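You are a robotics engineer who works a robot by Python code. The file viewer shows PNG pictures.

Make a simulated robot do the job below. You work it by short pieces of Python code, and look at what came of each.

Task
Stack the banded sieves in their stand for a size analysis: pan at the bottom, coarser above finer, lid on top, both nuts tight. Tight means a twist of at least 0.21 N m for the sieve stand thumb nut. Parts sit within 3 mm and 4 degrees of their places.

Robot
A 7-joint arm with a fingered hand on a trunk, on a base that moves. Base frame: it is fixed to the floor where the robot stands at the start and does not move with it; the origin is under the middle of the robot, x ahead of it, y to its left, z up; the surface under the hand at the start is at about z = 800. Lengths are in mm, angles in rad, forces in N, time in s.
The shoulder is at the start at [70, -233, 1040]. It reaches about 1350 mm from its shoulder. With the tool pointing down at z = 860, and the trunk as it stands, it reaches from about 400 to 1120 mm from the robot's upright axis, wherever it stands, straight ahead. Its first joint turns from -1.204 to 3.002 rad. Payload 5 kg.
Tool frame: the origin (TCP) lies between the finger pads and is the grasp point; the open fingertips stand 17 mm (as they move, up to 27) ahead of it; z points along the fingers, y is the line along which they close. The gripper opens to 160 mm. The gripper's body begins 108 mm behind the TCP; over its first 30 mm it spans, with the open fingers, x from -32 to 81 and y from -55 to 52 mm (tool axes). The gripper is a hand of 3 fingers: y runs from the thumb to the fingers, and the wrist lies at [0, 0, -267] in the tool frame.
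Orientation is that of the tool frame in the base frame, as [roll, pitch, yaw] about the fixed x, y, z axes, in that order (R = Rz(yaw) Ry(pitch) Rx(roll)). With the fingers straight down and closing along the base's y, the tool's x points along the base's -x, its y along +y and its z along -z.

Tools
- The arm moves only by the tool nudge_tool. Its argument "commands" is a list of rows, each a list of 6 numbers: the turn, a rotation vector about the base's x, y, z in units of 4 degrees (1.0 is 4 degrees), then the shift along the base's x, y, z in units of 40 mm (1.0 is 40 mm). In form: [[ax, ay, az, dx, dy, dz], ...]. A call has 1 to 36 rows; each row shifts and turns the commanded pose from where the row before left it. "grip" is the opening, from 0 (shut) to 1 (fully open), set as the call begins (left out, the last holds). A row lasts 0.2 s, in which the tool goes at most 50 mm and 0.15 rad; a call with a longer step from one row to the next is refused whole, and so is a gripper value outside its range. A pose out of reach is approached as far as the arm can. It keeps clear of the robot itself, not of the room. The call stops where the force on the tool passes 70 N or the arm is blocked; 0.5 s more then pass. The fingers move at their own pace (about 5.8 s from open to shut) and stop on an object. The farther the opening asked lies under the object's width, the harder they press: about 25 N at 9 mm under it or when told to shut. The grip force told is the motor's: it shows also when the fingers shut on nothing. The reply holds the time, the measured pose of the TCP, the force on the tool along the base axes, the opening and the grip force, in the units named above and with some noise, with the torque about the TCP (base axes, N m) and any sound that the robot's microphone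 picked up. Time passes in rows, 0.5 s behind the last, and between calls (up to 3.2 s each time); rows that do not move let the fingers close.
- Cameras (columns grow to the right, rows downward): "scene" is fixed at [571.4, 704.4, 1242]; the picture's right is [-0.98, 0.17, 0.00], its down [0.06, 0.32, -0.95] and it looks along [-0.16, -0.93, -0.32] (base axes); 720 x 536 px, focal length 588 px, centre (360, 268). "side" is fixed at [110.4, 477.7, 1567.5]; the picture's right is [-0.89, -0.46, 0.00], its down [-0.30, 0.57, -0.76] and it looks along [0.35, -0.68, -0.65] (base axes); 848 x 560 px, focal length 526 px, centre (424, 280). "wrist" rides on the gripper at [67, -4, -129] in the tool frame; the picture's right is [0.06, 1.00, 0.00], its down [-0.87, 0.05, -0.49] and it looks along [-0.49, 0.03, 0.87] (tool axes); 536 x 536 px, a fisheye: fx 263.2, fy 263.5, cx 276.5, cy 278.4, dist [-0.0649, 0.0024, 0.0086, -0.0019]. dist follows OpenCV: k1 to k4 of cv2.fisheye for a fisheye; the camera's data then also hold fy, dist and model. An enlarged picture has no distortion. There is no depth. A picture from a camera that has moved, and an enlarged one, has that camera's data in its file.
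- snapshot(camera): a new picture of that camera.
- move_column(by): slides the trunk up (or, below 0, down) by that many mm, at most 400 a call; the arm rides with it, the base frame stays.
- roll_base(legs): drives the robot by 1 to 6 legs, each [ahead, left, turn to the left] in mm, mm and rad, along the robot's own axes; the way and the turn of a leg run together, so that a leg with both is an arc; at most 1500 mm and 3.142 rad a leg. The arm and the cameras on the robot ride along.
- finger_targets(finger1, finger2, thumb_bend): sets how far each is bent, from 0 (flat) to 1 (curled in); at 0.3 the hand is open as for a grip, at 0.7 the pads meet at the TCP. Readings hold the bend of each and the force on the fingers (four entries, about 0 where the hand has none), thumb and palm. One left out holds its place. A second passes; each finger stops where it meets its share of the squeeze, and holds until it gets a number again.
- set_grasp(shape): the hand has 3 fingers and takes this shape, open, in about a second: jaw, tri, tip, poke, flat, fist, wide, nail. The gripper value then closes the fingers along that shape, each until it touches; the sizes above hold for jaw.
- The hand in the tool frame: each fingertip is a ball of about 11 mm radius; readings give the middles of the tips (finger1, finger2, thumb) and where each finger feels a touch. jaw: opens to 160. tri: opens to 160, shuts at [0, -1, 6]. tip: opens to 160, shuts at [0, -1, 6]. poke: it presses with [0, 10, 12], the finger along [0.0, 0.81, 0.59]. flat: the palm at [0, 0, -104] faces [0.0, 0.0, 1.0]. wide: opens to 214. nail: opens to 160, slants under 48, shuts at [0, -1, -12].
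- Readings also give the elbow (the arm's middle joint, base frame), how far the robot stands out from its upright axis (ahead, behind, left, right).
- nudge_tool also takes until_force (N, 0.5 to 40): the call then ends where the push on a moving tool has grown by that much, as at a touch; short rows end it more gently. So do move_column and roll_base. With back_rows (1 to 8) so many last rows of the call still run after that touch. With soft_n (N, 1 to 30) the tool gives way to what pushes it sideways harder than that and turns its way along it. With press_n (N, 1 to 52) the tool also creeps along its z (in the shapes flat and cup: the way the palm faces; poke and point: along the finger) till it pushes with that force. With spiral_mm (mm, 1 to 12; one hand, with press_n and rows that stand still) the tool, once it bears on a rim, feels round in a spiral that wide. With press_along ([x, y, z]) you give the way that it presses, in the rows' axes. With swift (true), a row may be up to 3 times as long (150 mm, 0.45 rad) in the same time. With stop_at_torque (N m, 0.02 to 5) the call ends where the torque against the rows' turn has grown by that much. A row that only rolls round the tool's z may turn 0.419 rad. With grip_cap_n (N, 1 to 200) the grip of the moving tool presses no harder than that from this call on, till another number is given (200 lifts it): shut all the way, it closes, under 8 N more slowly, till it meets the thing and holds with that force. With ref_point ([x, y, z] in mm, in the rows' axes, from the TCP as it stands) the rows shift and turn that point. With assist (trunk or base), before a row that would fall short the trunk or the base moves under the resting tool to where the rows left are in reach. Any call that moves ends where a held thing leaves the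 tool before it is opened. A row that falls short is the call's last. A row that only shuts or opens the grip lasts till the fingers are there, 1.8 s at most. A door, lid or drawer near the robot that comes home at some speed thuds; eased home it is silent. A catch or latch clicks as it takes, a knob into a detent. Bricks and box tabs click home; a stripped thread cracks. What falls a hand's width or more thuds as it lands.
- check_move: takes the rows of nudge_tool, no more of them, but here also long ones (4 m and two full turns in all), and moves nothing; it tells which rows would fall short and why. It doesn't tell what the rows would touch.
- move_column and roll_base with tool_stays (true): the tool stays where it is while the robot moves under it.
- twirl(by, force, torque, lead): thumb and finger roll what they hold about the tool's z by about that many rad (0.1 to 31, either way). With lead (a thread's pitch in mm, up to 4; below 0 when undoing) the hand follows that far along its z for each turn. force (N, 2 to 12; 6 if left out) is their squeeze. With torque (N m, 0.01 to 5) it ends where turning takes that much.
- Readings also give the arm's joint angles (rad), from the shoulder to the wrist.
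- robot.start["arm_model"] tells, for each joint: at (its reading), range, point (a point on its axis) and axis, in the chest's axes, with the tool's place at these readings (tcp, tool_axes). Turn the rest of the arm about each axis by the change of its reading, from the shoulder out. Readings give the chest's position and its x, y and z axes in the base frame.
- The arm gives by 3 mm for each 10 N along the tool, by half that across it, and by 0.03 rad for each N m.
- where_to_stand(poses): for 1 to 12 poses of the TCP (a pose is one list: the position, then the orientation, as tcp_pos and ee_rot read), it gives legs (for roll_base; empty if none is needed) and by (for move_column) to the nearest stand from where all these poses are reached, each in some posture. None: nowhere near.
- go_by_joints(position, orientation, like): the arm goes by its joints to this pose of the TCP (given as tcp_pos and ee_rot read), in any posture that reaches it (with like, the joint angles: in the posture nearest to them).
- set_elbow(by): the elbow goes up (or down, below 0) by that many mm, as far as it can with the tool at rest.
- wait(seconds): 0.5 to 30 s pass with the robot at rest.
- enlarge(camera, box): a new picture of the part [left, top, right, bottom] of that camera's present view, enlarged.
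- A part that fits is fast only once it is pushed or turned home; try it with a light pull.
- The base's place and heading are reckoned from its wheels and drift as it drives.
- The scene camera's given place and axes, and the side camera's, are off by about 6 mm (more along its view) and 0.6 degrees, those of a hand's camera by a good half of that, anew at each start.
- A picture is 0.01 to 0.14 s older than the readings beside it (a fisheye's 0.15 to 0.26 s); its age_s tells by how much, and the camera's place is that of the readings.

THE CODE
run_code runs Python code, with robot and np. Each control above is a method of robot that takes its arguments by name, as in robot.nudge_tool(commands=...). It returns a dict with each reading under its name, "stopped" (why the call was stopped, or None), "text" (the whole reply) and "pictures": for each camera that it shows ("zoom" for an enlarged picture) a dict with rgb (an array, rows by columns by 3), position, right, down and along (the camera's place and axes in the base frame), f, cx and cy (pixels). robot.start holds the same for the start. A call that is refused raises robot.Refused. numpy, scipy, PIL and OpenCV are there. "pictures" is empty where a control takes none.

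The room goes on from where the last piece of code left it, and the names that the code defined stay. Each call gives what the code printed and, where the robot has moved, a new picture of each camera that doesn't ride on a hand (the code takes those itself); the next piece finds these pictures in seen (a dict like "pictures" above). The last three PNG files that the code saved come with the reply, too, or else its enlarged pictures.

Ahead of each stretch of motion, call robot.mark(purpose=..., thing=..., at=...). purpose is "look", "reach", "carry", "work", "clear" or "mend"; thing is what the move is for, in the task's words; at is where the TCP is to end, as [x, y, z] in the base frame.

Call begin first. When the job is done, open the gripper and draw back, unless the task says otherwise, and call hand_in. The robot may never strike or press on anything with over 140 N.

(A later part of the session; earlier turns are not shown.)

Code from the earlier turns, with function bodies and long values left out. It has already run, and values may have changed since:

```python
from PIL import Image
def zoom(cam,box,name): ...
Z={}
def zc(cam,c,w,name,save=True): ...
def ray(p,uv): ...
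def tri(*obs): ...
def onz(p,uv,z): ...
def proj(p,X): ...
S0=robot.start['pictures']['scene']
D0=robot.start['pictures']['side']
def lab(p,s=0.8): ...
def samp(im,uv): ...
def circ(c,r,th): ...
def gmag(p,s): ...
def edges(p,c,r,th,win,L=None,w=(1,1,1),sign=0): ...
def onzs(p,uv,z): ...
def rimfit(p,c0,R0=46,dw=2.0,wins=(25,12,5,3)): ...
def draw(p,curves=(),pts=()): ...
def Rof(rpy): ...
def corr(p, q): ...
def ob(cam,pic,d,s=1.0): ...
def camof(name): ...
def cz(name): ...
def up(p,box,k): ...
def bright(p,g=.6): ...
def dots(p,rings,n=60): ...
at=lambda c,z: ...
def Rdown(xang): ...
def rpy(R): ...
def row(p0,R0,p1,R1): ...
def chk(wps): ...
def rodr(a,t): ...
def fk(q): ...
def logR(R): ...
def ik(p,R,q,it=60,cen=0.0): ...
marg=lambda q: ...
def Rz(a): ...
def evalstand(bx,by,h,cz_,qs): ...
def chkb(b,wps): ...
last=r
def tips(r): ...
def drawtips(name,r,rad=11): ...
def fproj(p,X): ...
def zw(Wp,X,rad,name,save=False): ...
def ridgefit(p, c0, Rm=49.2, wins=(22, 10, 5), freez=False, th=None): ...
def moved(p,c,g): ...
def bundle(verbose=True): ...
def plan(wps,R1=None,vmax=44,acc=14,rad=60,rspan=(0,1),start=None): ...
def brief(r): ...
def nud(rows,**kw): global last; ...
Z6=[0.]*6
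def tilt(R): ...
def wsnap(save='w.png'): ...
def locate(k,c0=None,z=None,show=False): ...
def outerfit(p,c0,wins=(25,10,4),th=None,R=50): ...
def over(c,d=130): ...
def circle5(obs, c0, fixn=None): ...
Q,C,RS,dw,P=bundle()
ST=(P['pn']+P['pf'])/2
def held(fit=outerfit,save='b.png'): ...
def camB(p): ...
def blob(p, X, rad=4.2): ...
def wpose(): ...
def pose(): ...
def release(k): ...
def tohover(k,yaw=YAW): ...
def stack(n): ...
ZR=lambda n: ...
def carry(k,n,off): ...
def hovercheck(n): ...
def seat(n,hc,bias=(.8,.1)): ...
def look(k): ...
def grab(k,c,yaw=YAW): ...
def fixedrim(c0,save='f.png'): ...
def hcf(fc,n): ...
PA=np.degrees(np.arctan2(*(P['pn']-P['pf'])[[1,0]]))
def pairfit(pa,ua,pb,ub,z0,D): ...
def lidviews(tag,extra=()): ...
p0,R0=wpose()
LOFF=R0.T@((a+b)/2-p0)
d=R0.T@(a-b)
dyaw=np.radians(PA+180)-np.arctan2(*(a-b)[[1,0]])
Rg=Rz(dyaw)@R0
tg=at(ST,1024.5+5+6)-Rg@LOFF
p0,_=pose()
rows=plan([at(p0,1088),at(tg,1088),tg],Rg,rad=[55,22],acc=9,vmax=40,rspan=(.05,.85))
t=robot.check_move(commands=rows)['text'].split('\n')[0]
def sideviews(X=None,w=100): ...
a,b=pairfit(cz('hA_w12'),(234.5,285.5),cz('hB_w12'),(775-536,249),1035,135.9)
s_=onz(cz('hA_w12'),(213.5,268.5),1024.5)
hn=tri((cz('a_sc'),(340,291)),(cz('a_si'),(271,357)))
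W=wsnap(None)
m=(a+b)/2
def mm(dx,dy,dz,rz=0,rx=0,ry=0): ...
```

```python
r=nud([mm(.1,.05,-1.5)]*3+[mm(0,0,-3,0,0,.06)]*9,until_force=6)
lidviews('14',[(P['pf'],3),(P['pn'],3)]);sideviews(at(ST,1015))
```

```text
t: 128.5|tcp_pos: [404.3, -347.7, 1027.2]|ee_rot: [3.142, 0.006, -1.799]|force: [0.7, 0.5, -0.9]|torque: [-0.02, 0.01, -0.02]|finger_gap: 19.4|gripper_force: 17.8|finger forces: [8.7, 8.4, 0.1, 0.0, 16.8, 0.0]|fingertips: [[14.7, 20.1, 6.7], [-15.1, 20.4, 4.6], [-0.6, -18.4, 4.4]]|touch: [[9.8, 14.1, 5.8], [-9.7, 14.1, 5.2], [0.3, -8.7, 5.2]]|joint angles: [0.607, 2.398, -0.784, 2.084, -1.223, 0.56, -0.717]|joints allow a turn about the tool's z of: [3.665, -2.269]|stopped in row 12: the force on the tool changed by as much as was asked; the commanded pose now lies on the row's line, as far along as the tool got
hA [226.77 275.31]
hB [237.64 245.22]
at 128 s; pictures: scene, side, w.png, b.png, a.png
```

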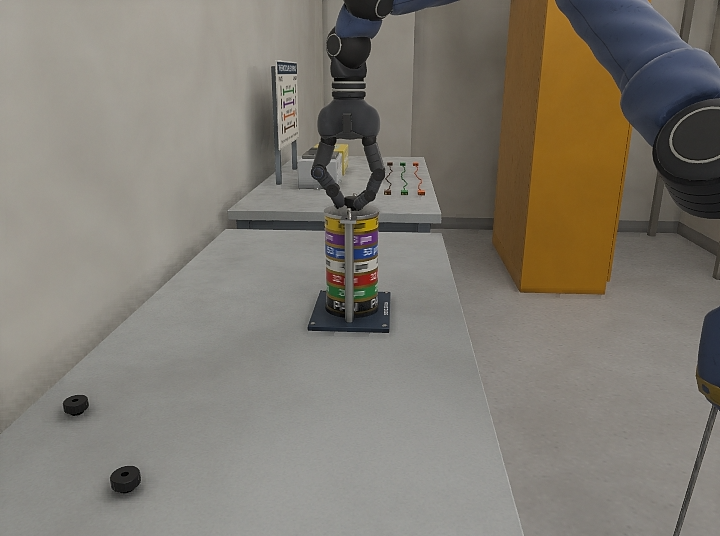

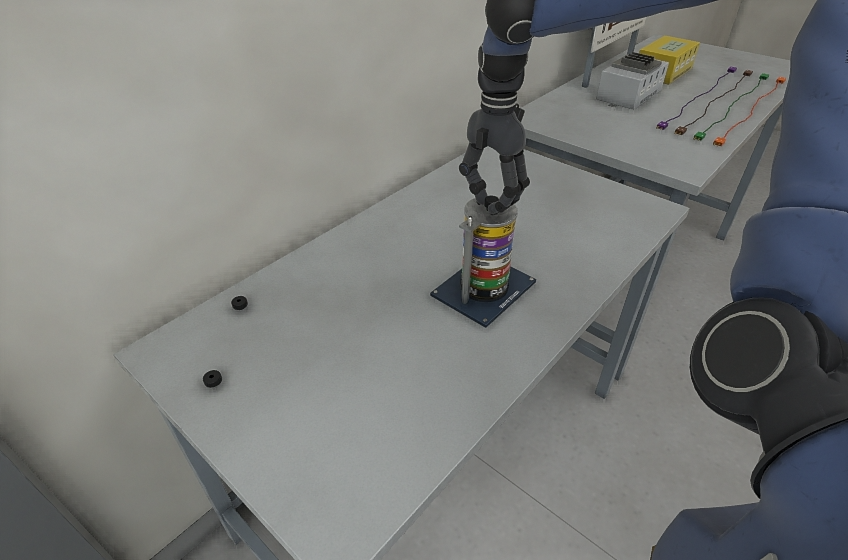

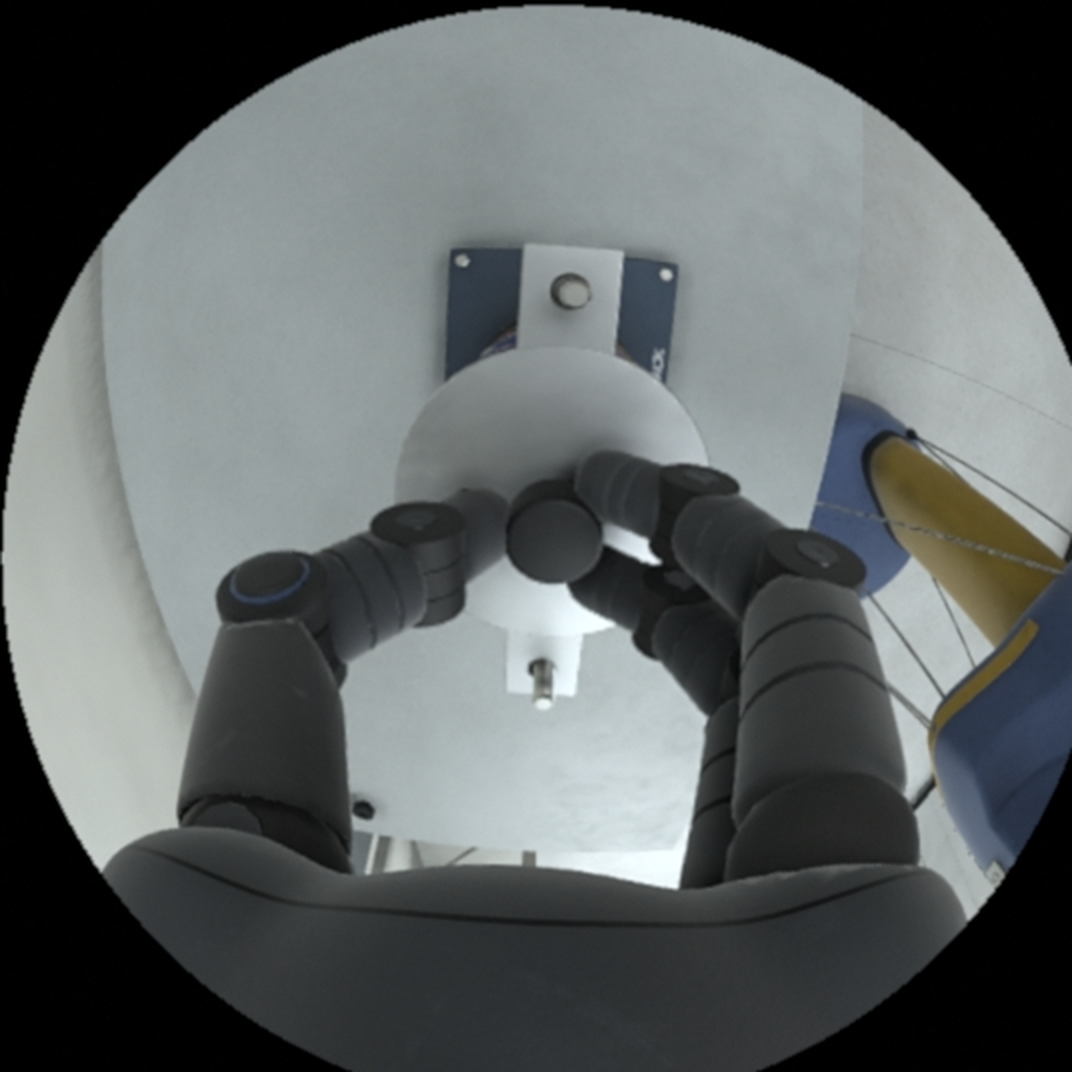

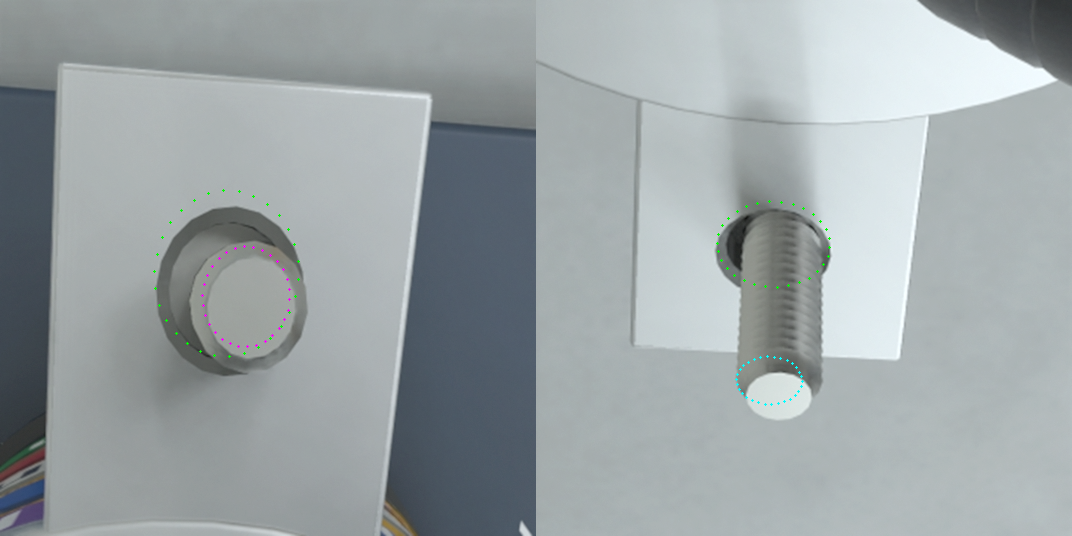

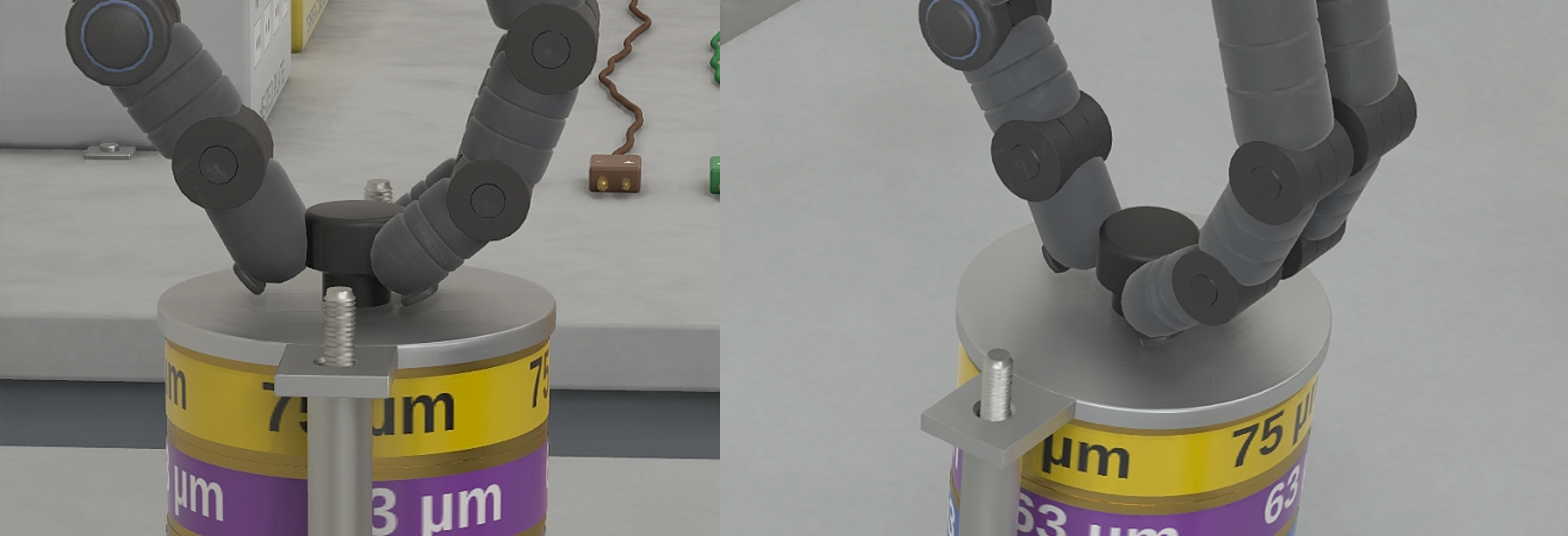

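```python
# thread pitch from the stud's edge in the first enlargement
p=cz('posts_sc');zs=np.arange(1003,1022,.05);L=lab(p,.5)[...,0]
v=np.mean([samp(L,proj(p,np.stack([P['pn'][0]+dx+0*zs,P['pn'][1]+3.5+0*zs,zs],1))) for dx in(-1.5,-1.2,-.9)],0);v-=np.polyval(np.polyfit(zs-1012,v,3),zs-1012)
ps=np.arange(.8,3,.01);print('pitch',ps[np.argmax([abs((v*np.exp(2j*np.pi*zs/q)).sum()) for q in ps])])
p0,_=pose();robot.mark(purpose='clear',thing='lid',at=list(at(p0,1070)));nud([Z6],grip=.33)
def tonut(n,yaw):
    c=P[n];p0,_=pose();robot.mark(purpose='reach',thing='thumb nut',at=list(c+[0,0,2]))
    rows=plan([at(p0,1072),at(over(c,130),1072),at(c,920),at(c,855)],Rdown(yaw),rad=[18,60,45],acc=11,rspan=(.08,.9))
    t=robot.check_move(commands=rows)['text'].split('\n')[0];print(len(rows),t);assert t.startswith('every')
    nud(rows);nutview(c)
def nutview(c,extra=(),w=60):
    W=wsnap();zw(W,c,24,'n_w');ims=[dots(bright(cz('n_w'),.55),[(c,15.3),(c,4.2)]+list(extra),30)];print('wrist',proj(cz('n_w'),c))
    zc('scene',proj(corr(S0,Q[0]),c),110,'a_sc',False);zc('side',proj(corr(D0,Q[1]),c),130,'a_si',False)
    for nm in('a_sc','a_si'):
        p=cz(nm);u=proj(p,c);x0=int(np.clip(u[0]-134,0,p['rgb'].shape[1]-268));y0=int(np.clip(u[1]-114,0,p['rgb'].shape[0]-268))
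        Z['n'+nm[1:]]=up(Z[nm],[x0,y0,x0+268,y0+268],2);p=cz('n'+nm[1:]);print(nm,proj(p,c));ims.append(dots(bright(p,.55),[(c,15.3),(c,4.2)]+list(extra),30))
    Image.fromarray(np.hstack(ims)).save('a.png')
tonut('nB',225)
```

```text
pitch 1.2500000000000004
t: 129.8|tcp_pos: [404.3, -347.3, 1026.8]|ee_rot: [3.142, 0.006, -1.799]|force: [1.2, -1.1, -0.4]|mean force: [0.03, 0.07, 0.5]|torque: [0.03, 0.0, -0.01]|finger_gap: 52.1|gripper_force: 0.1|finger forces: [0.0, 0.0, 0.0, 0.2, 0.0, 0.0]|fingertips: [[15.1, 36.6, 5.7], [-14.6, 37.1, 7.0], [-0.3, -38.2, 4.7]]|joint angles: [0.609, 2.396, -0.784, 2.084, -1.223, 0.56, -0.717]|joints allow a turn about the tool's z of: [3.665, -2.269]
19 every row is in reach
t: 134.1|tcp_pos: [832.5, -51.1, 854.4]|ee_rot: [3.137, -0.01, -2.357]|force: [-0.4, -0.7, 0.1]|torque: [-0.01, 0.0, 0.04]|finger_gap: 52.3|gripper_force: 0.0|finger forces: [0.0, 0.0, 0.0, 0.0, 0.0, 0.0]|fingertips: [[15.1, 36.6, 5.7], [-14.6, 37.1, 7.0], [-0.3, -38.2, 4.7]]|joint angles: [-0.845, 2.325, 0.244, 1.271, -0.977, 0.66, 0.105]|joints allow a turn about the tool's z of: [3.142, -3.491]
wrist [241.24 266.8 ]
a_sc [269.87 228.94]
a_si [268.3  229.14]
at 134 s; pictures: scene, side, w.png, a.png
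```

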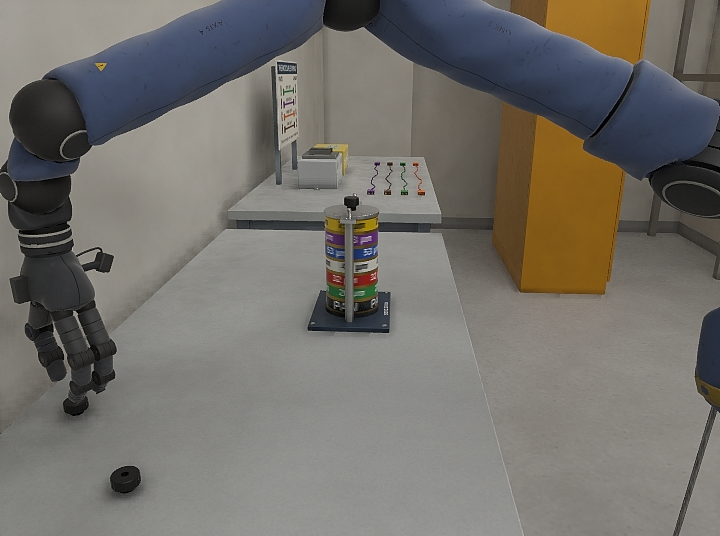

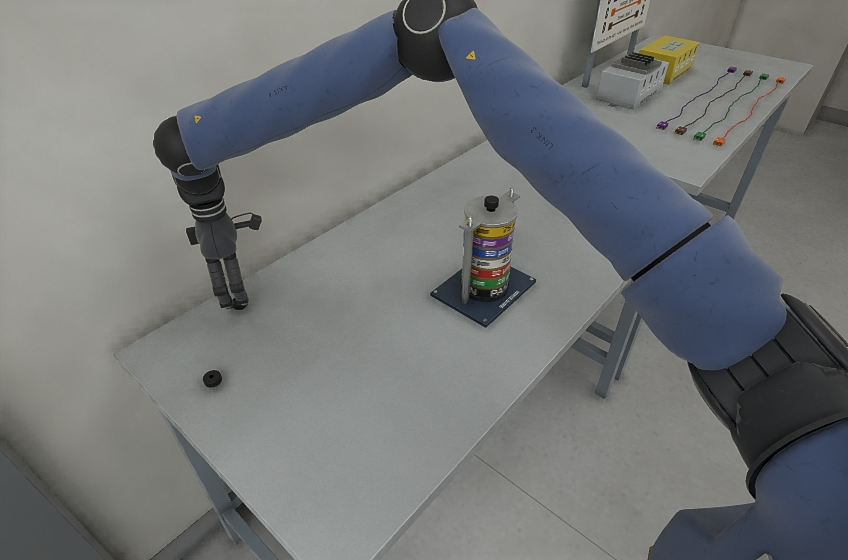

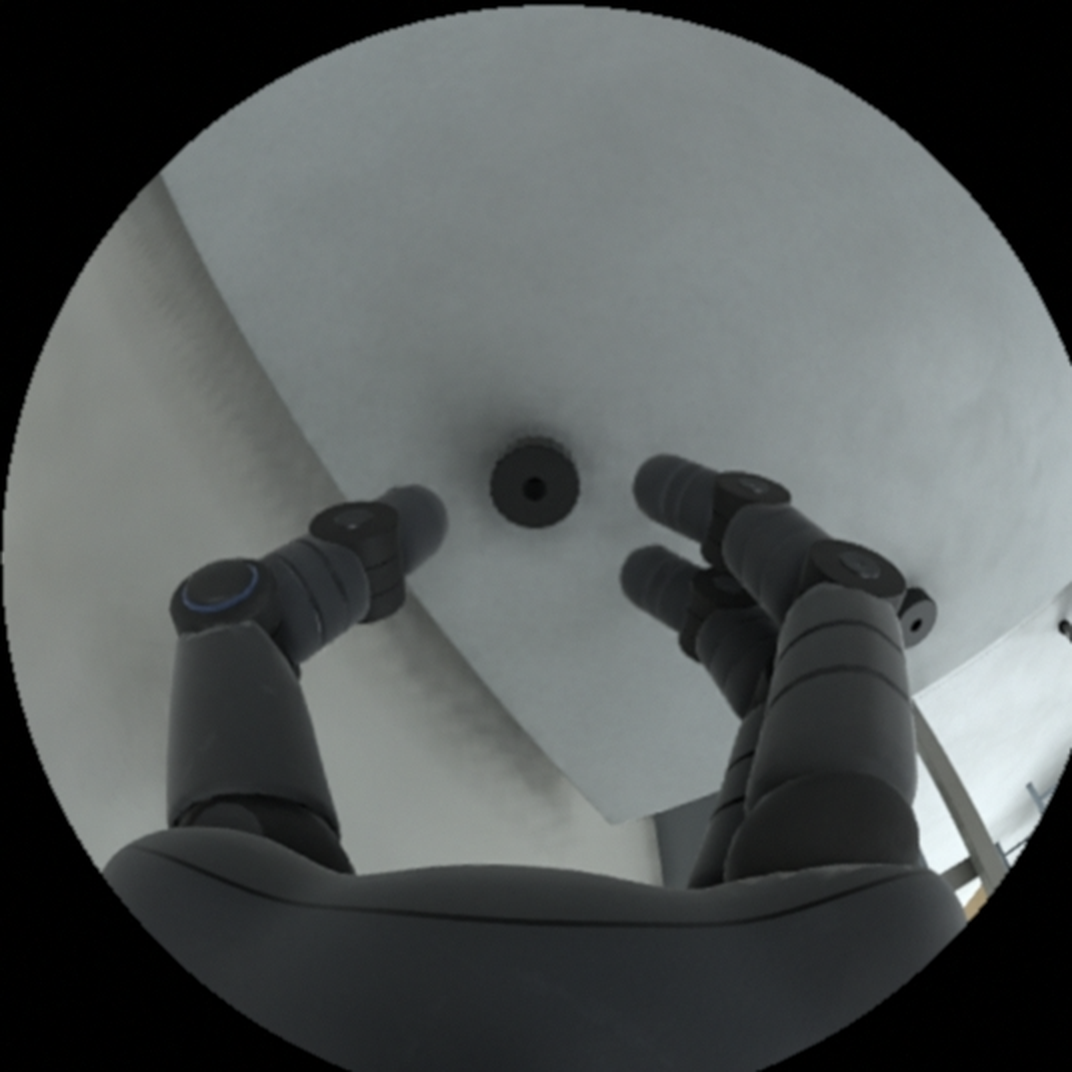

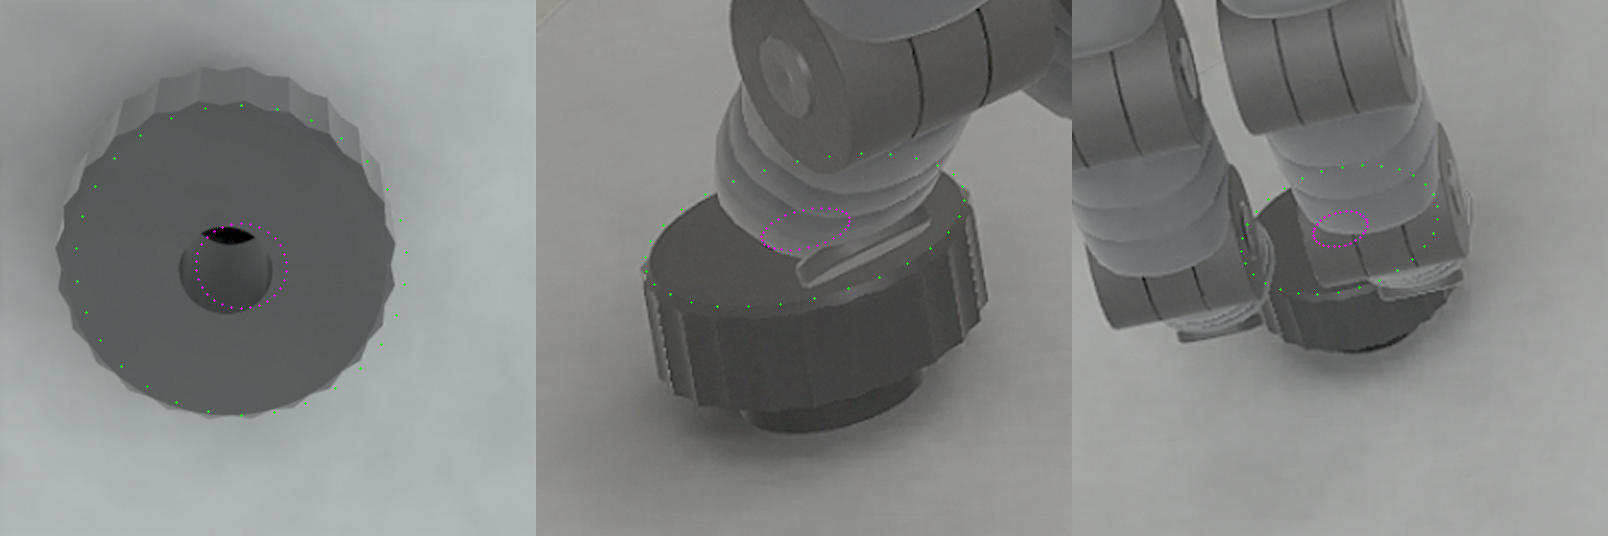

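```python
c=onz(cz('n_w'),(226,270),818.8);print(c-P['nB'])
Rg=Rdown(225);tg=c-Rg@[0,2,2.3]
nud(plan([tg],Rg,vmax=12,acc=6),grip=.27)
W=wsnap(None);zw(W,c,24,'n0_w');Image.fromarray(bright(Z['n0_w'],.55)['rgb']).save('b.png');p0,R0=wpose();print('nut in tool',R0.T@(c-p0),proj(cz('n0_w'),p0+R0@[0,2,2]))
r=nud([Z6],grip=.04,grip_cap_n=14)
p0,R0=wpose();nutview(p0+R0@[0,3,2])
```

```text
[ 1.59 -0.39 -1.1 ]
t: 135.5|tcp_pos: [836.6, -55.1, 820.2]|ee_rot: [3.141, 0.004, -2.354]|force: [0.2, -0.7, 0.6]|torque: [0.03, 0.0, -0.02]|finger_gap: 42.1|gripper_force: 0.0|finger forces: [0.1, 0.1, 0.1, 0.0, 0.0, 0.1]|fingertips: [[14.3, 31.8, 6.3], [-14.8, 32.0, 6.8], [-0.4, -33.1, 4.8]]|joint angles: [-0.89, 2.306, 0.258, 1.269, -0.93, 0.625, 0.124]|joints allow a turn about the tool's z of: [3.142, -3.491]
nut in tool [2.3  3.34 2.78] [221.   295.67]
t: 136.8|tcp_pos: [836.6, -54.1, 820.5]|ee_rot: [3.141, 0.005, -2.354]|force: [0.5, -0.8, 0.2]|mean force: [-0.07, 0.03, 0.27]|torque: [-0.02, -0.01, 0.02]|finger_gap: 22.7|gripper_force: 9.5|finger forces: [6.5, 5.3, 0.0, 0.0, 11.7, 0.1]|fingertips: [[15.3, 22.0, 6.2], [-14.9, 21.5, 6.2], [-0.1, -21.8, 3.8]]|touch: [[10.1, 16.1, 5.1], [-8.7, 15.0, 5.4], [1.5, -12.6, 6.3]]|joint angles: [-0.888, 2.306, 0.258, 1.271, -0.93, 0.623, 0.126]|joints allow a turn about the tool's z of: [3.142, -3.491]
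wrist [238.45 267.5 ]
a_sc [268.28 230.  ]
a_si [268.6  229.79]
at 137 s; pictures: scene, side, b.png, w.png, a.png
```

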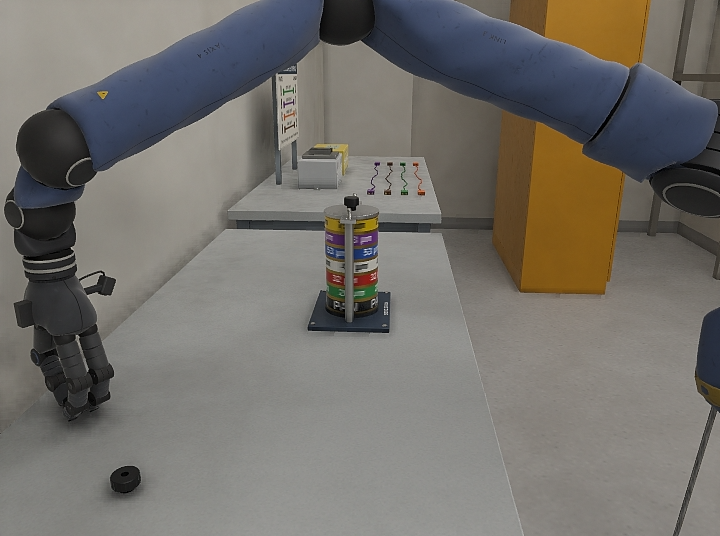

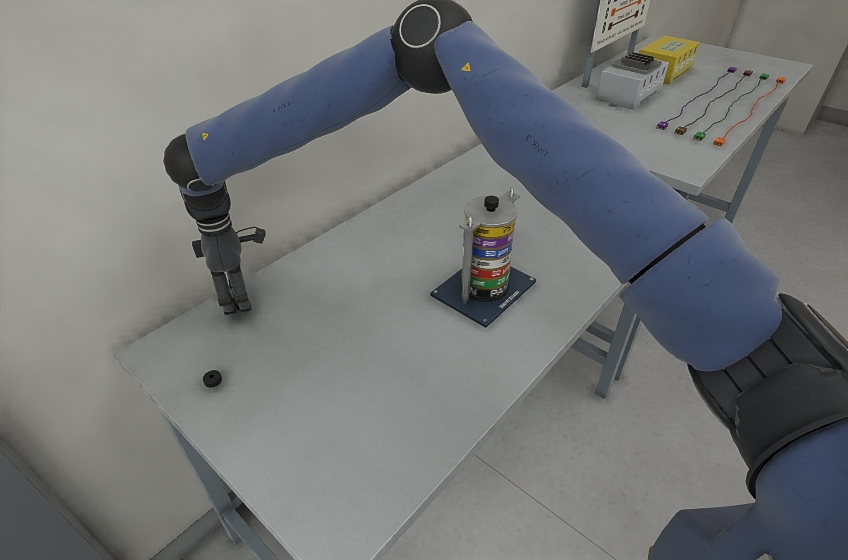

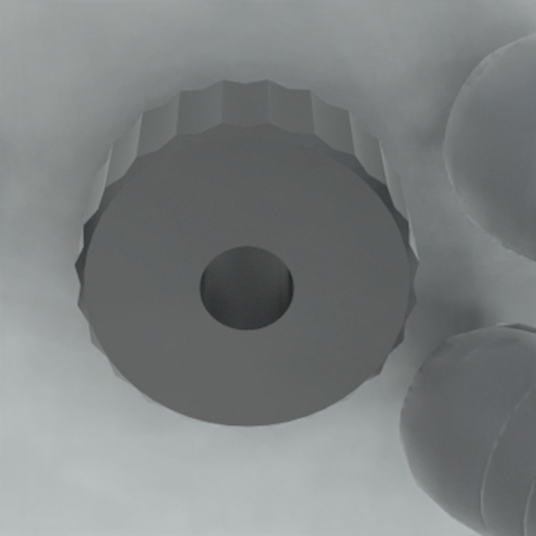

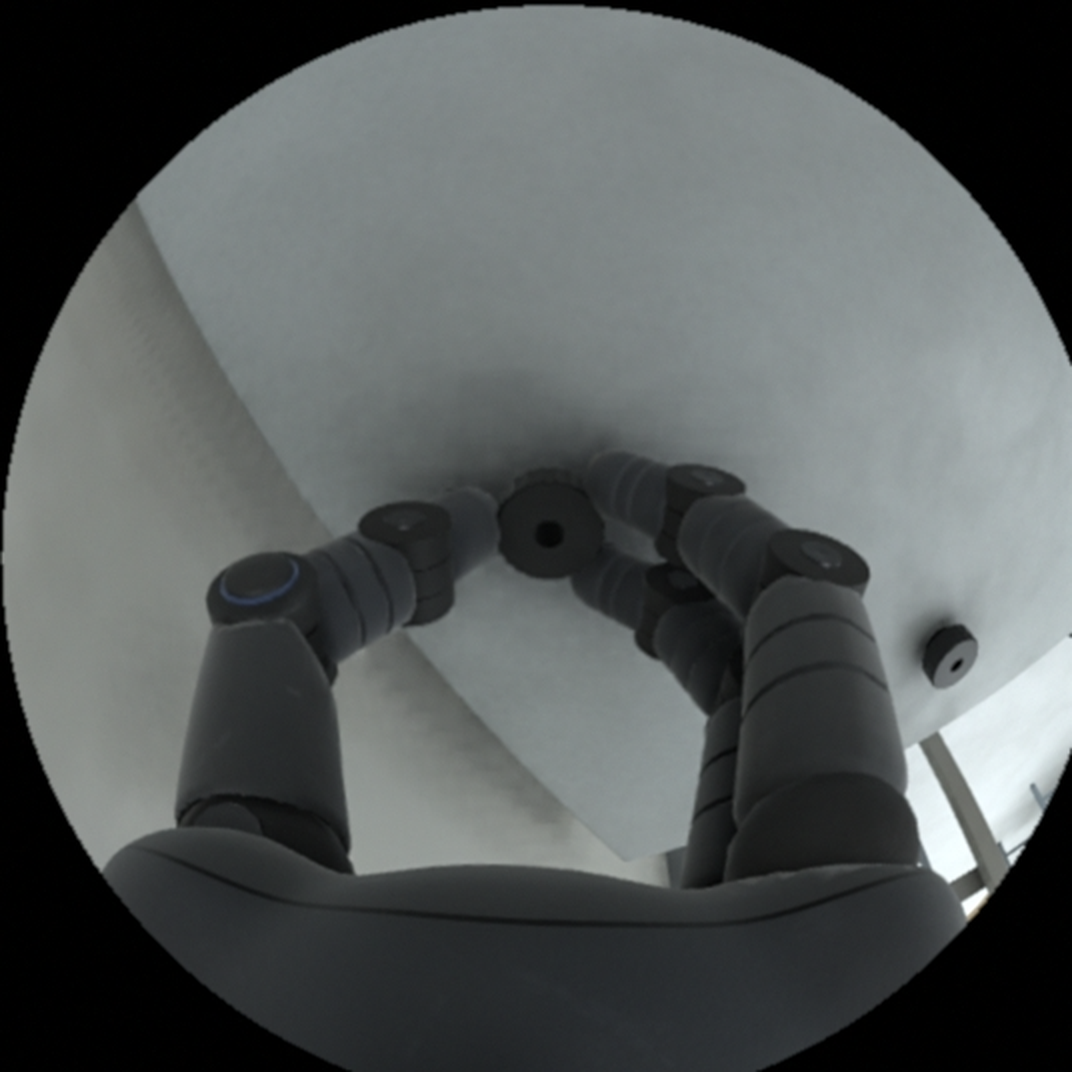

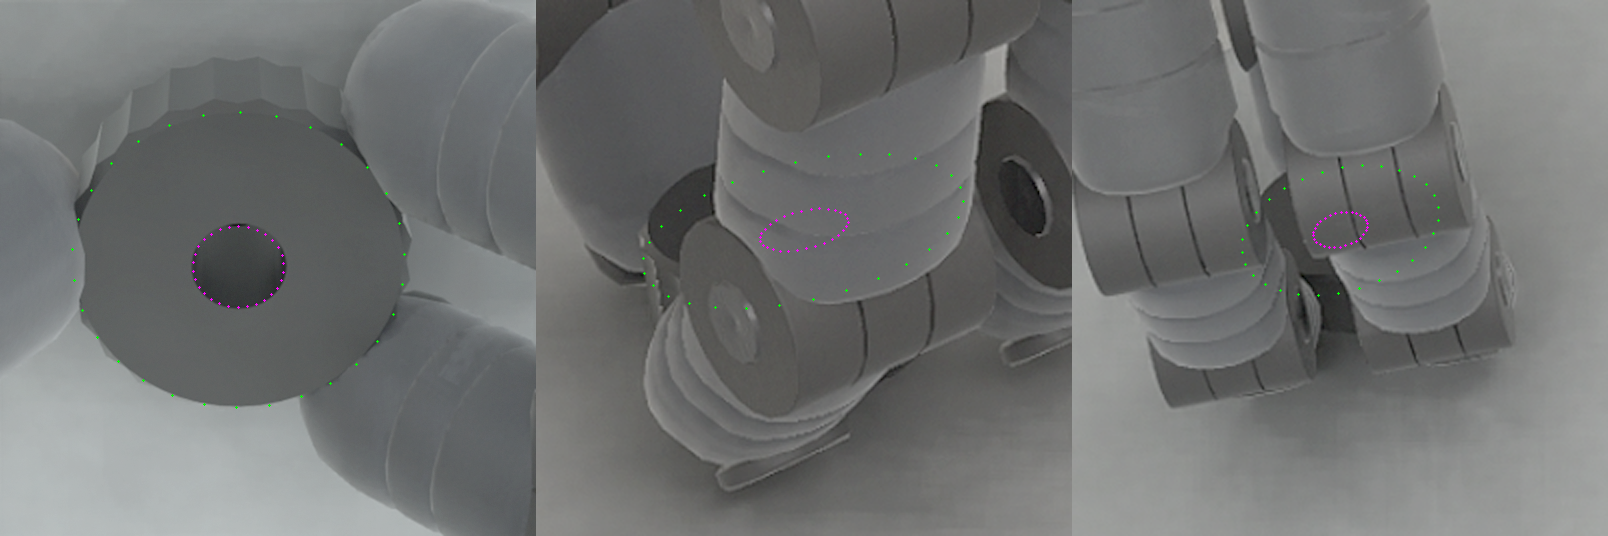

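```python
NOFF=np.array([0,3.,2.]);NH=18.3
def tostud(n,yaw):
    Rg=Rdown(yaw);tg=at(P[n],1024.5+6+NH)-Rg@NOFF;p0,_=pose()
    robot.mark(purpose='carry',thing='thumb nut',at=list(tg-[0,0,7]))
    v=p0[:2]-tg[:2];v/=np.linalg.norm(v)
    rows=plan([at(p0,900),at(tg[:2]+v*150,1080),at(tg,1080),tg],Rg,rad=[45,60,22],acc=9,vmax=40,rspan=(.1,.93))
    t=robot.check_move(commands=rows)['text'].split('\n')[0];print(len(rows),t);assert t.startswith('every')
    nud(rows+[Z6]);p0,R0=wpose();c=p0+R0@NOFF;print('nut by pose',c-P[n])
    nutview(c,[(P[n],3),(c-[0,0,NH],9)])
tostud('pf',350)
```

```text
23 every row is in reach
t: 142.5|tcp_pos: [384.6, -409.2, 1050.6]|ee_rot: [-3.14, -0.001, -0.178]|force: [-1.8, -0.2, 0.5]|torque: [0.0, -0.01, 0.04]|finger_gap: 23.1|gripper_force: 14.0|finger forces: [6.8, 5.6, 0.1, 0.0, 12.1, 0.0]|fingertips: [[15.3, 22.0, 6.2], [-14.9, 21.5, 6.2], [-0.1, -21.8, 3.8]]|touch: [[10.0, 16.3, 7.1], [-9.2, 15.2, 6.1], [2.1, -12.7, 4.3]]|joint angles: [0.625, 2.471, -0.867, 2.009, -1.227, 0.606, -2.494]|joints allow a turn about the tool's z of: [5.411, -0.524]
nut by pose [-4.24  0.2  24.21]
wrist [238.45 267.5 ]
a_sc [269.8  229.61]
a_si [269.76 228.47]
at 143 s; pictures: scene, side, w.png, a.png
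```

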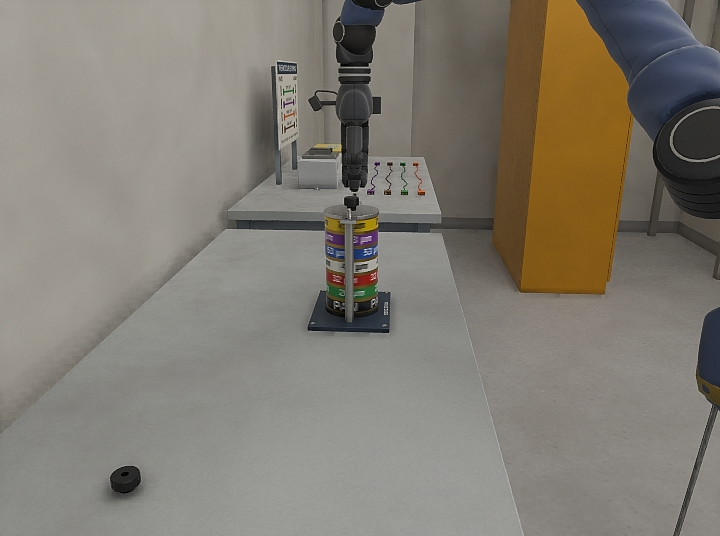

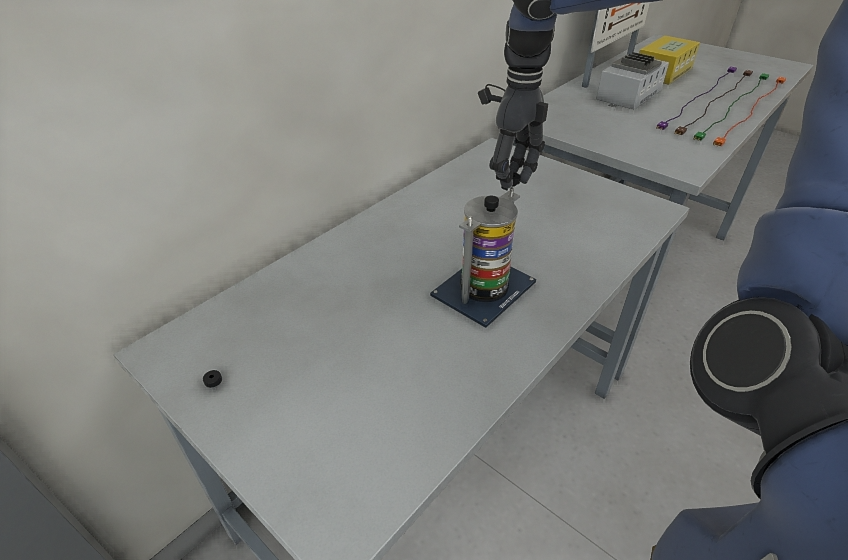

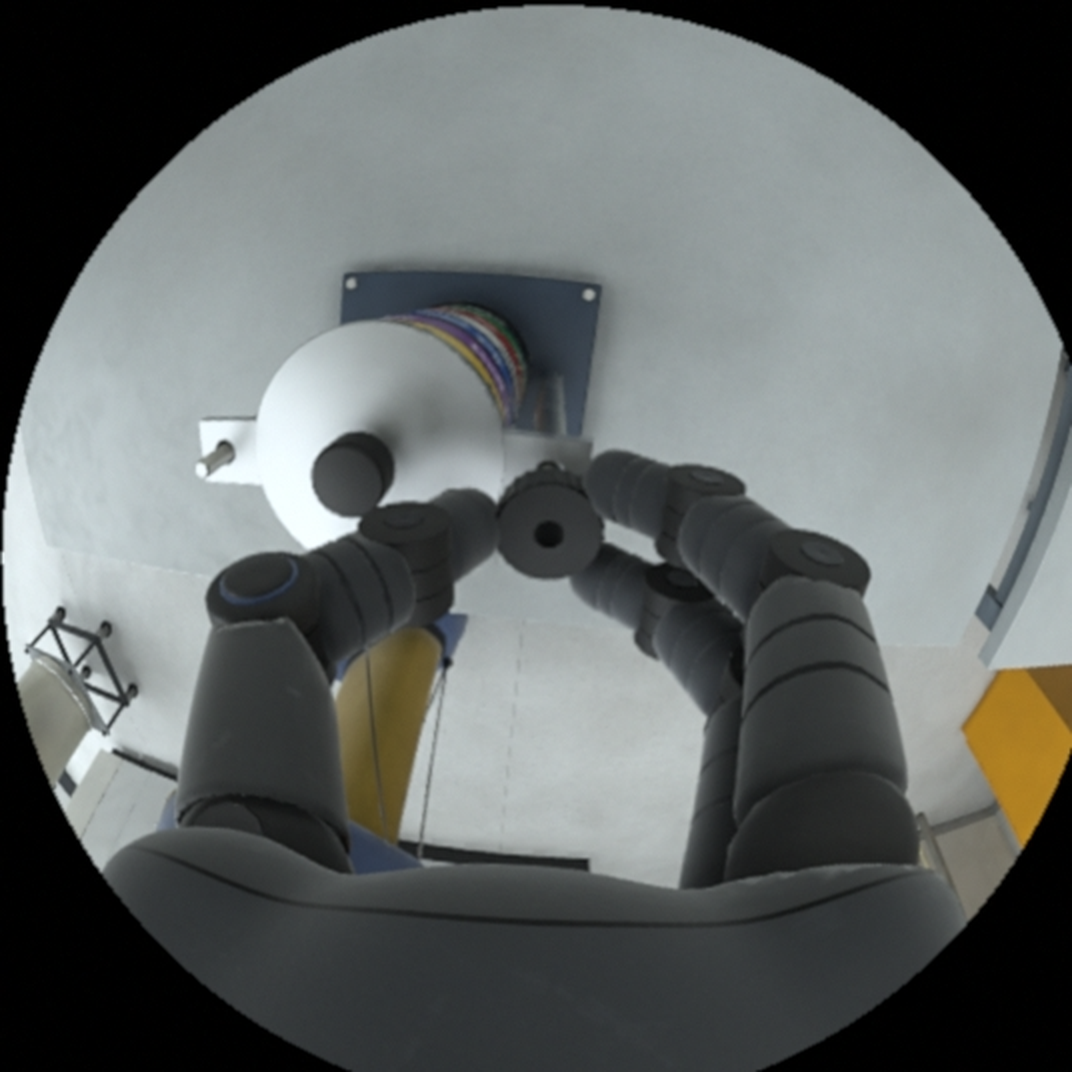

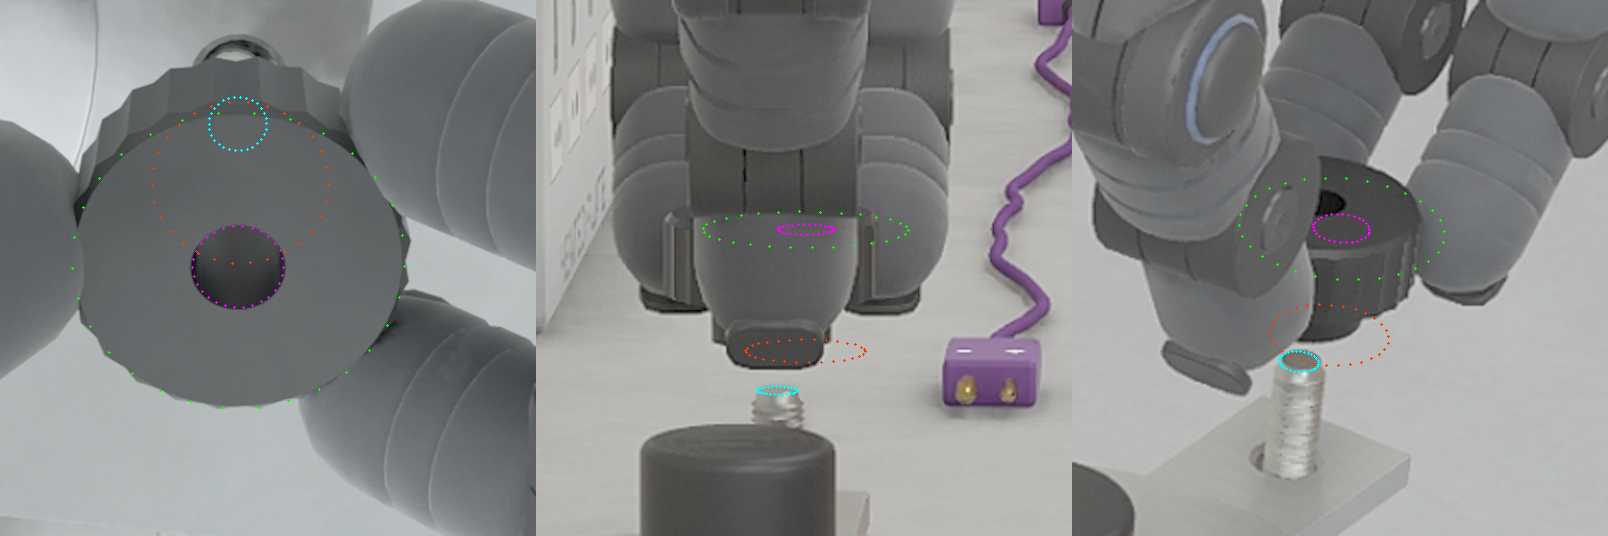

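```python
c,e=tri((cz('n_sc'),(235,215)),(cz('n_si'),(244,204)));print(c-P['pf'],e)
def nutover(c,k=3,extra=()):
    ims=[]
    for nm in('a_sc','a_si'):
        p=cz(nm);u=proj(p,c);x0=int(u[0]-110);y0=int(u[1]-70)
        ims.append(dots(bright(up(p,[x0,y0,x0+220,y0+220],k),.5),[(c,15.3),(c,4.2),(c-[0,0,12],16),(c-[0,0,NH],9)]+list(extra),36))
    Image.fromarray(np.hstack(ims)).save('a.png')
nutover(c)
# ear hole against the nut in the same wrist picture
p=cz('n_w');p0,R0=wpose();h=onz(p,(239,72),1006.5-(c[2]-(p0+R0@NOFF)[2]));print('wrist: nut - ear hole',onz(p,(238,267),(p0+R0@NOFF)[2])-h)
print('nut by reading',np.array(last['tcp_pos'])+Rof(last['ee_rot'])@NOFF-P['pf'])
```

```text
[ 0.74 -1.5  26.23] [0.01, 0.01]
wrist: nut - ear hole [-2.44 -0.06 44.17]
nut by reading [ 0.03 -1.71 24.15]
at 143 s; pictures: a.png
```

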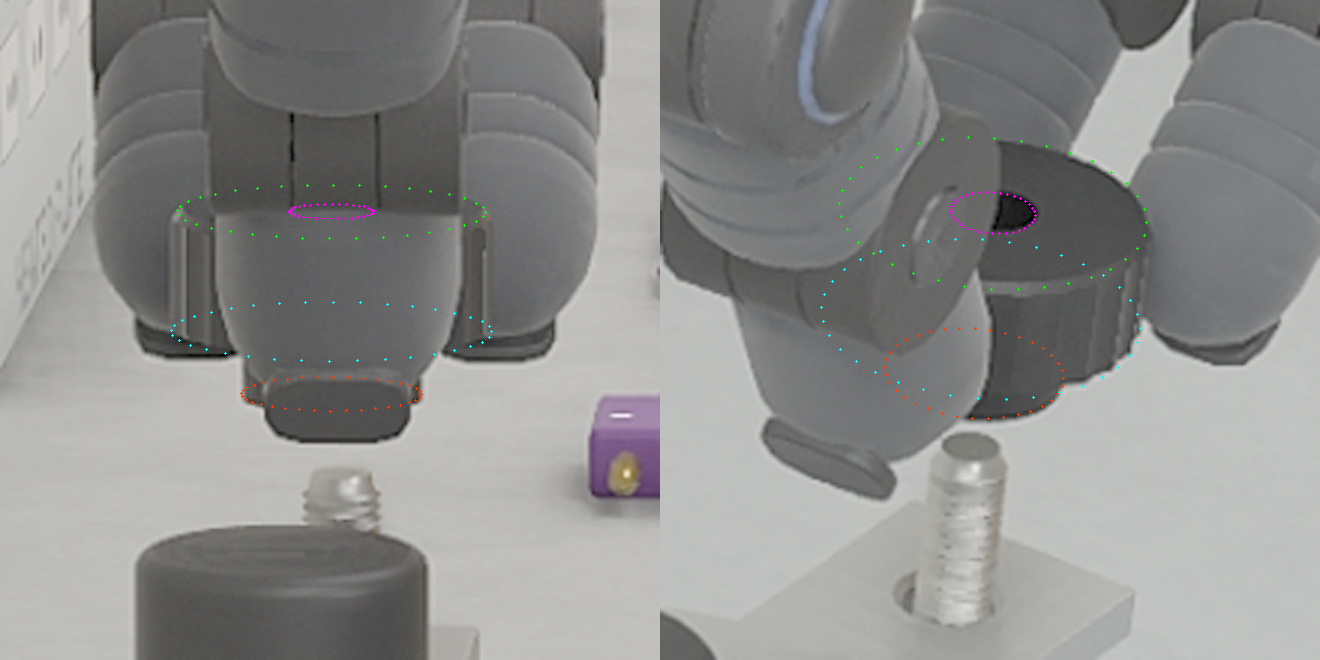

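```python
def pose(): return np.array(last['tcp_pos'],float),Rof(last['ee_rot'])
NB=c-(pose()[0]+pose()[1]@NOFF)   # fixed cameras minus reading
r=nud([mm(-.3,.5,-2)]*2+[mm(0,0,-1.5)]*8,until_force=3)
def nutnow(): p0,R0=pose();return p0+R0@NOFF+NB
def nutpics(c):
    zc('scene',proj(corr(S0,Q[0]),c),110,'a_sc',False);zc('side',proj(corr(D0,Q[1]),c),130,'a_si',False);nutover(c)
c=nutnow();print(c-P['pf']);nutpics(at(P['pf'],c[2]))
```

```text
t: 144.8|tcp_pos: [383.6, -408.0, 1034.8]|ee_rot: [-3.14, 0.001, -0.178]|force: [-0.9, -0.4, -0.4]|torque: [0.01, 0.04, 0.05]|finger_gap: 22.9|gripper_force: 9.5|finger forces: [4.6, 4.5, 0.0, 0.1, 8.5, 0.0]|fingertips: [[15.3, 22.0, 6.2], [-14.9, 21.5, 6.2], [-0.1, -21.8, 3.8]]|touch: [[10.2, 15.2, 5.7], [-8.2, 14.8, 5.8], [2.6, -13.3, 5.0]]|joint angles: [0.635, 2.456, -0.887, 2.023, -1.213, 0.581, -2.48]|joints allow a turn about the tool's z of: [5.411, -0.524]
[-0.26 -0.3  10.43]
at 145 s; pictures: scene, side, a.png
```

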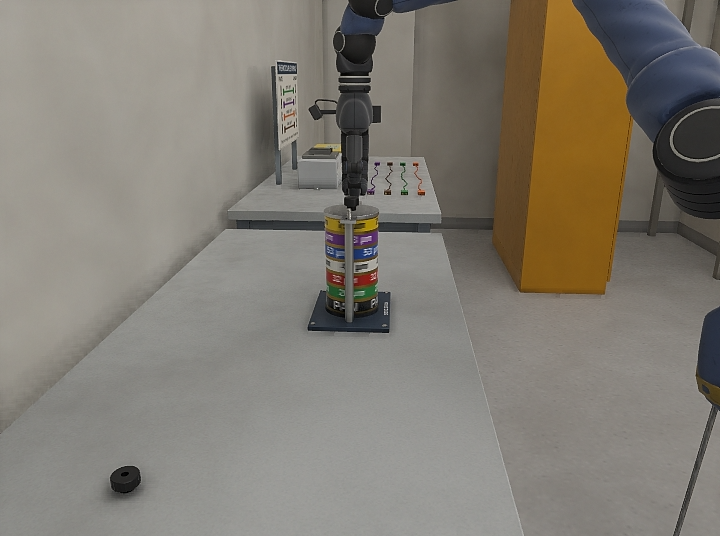

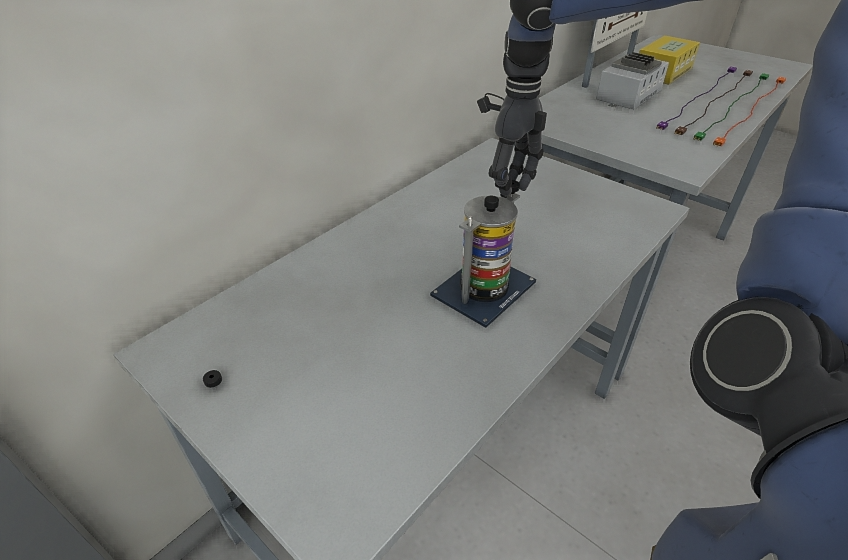

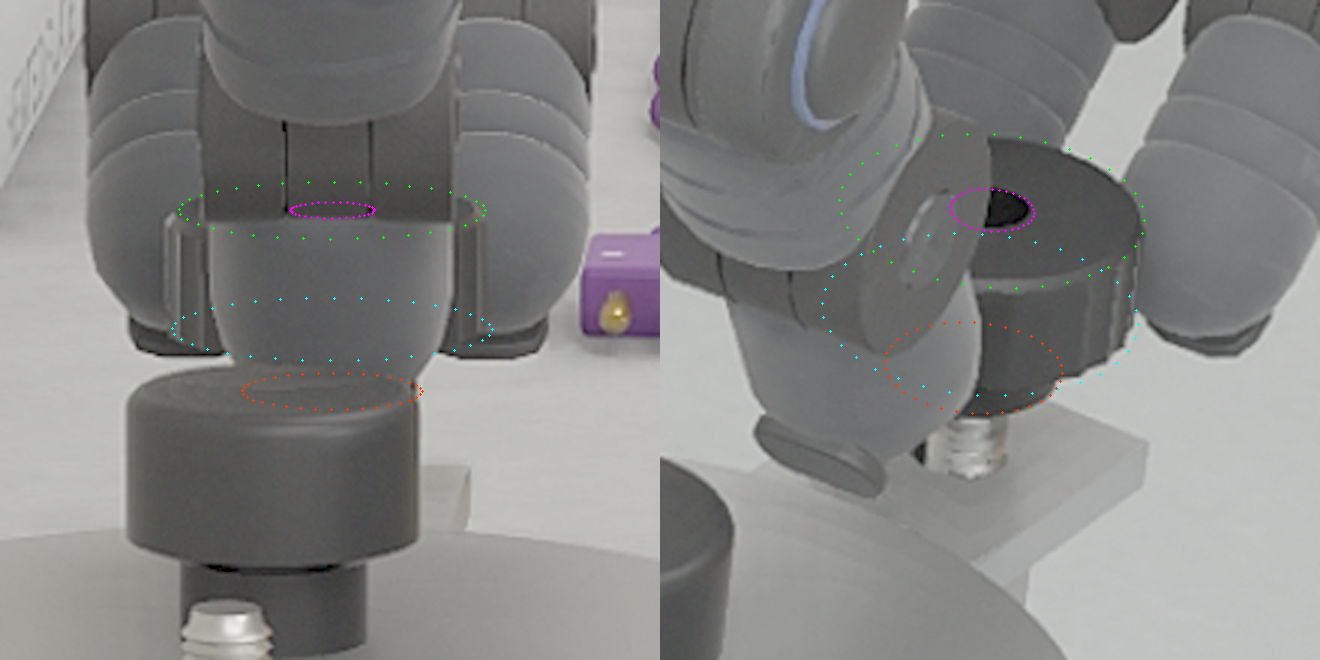

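```python
r=nud([mm(-.2,0,-1.2)]*2+[mm(0,0,-1.2)]*8,until_force=3)
c=nutnow();print(c-P['pf']);nutpics(at(P['pf'],c[2]));W=wsnap()
```

```text
t: 146.5|tcp_pos: [383.2, -408.0, 1030.2]|ee_rot: [-3.14, -0.001, -0.178]|force: [-0.4, -1.4, -0.9]|torque: [-0.07, 0.0, -0.03]|finger_gap: 21.9|gripper_force: 11.8|finger forces: [5.8, 4.9, 0.0, 0.1, 9.1, 0.1]|fingertips: [[15.3, 22.0, 6.2], [-14.9, 21.5, 6.2], [0.0, -22.2, 4.8]]|touch: [[9.6, 16.1, 5.7], [-8.8, 14.7, 5.8], [1.9, -12.6, 4.8]]|joint angles: [0.639, 2.454, -0.894, 2.028, -1.21, 0.574, -2.477]|joints allow a turn about the tool's z of: [5.411, -0.524]|stopped in row 6: the force on the tool changed by as much as was asked; the commanded pose now lies on the row's line, as far along as the tool got
[-0.66 -0.3   5.83]
at 146 s; pictures: scene, side, a.png, w.png
```

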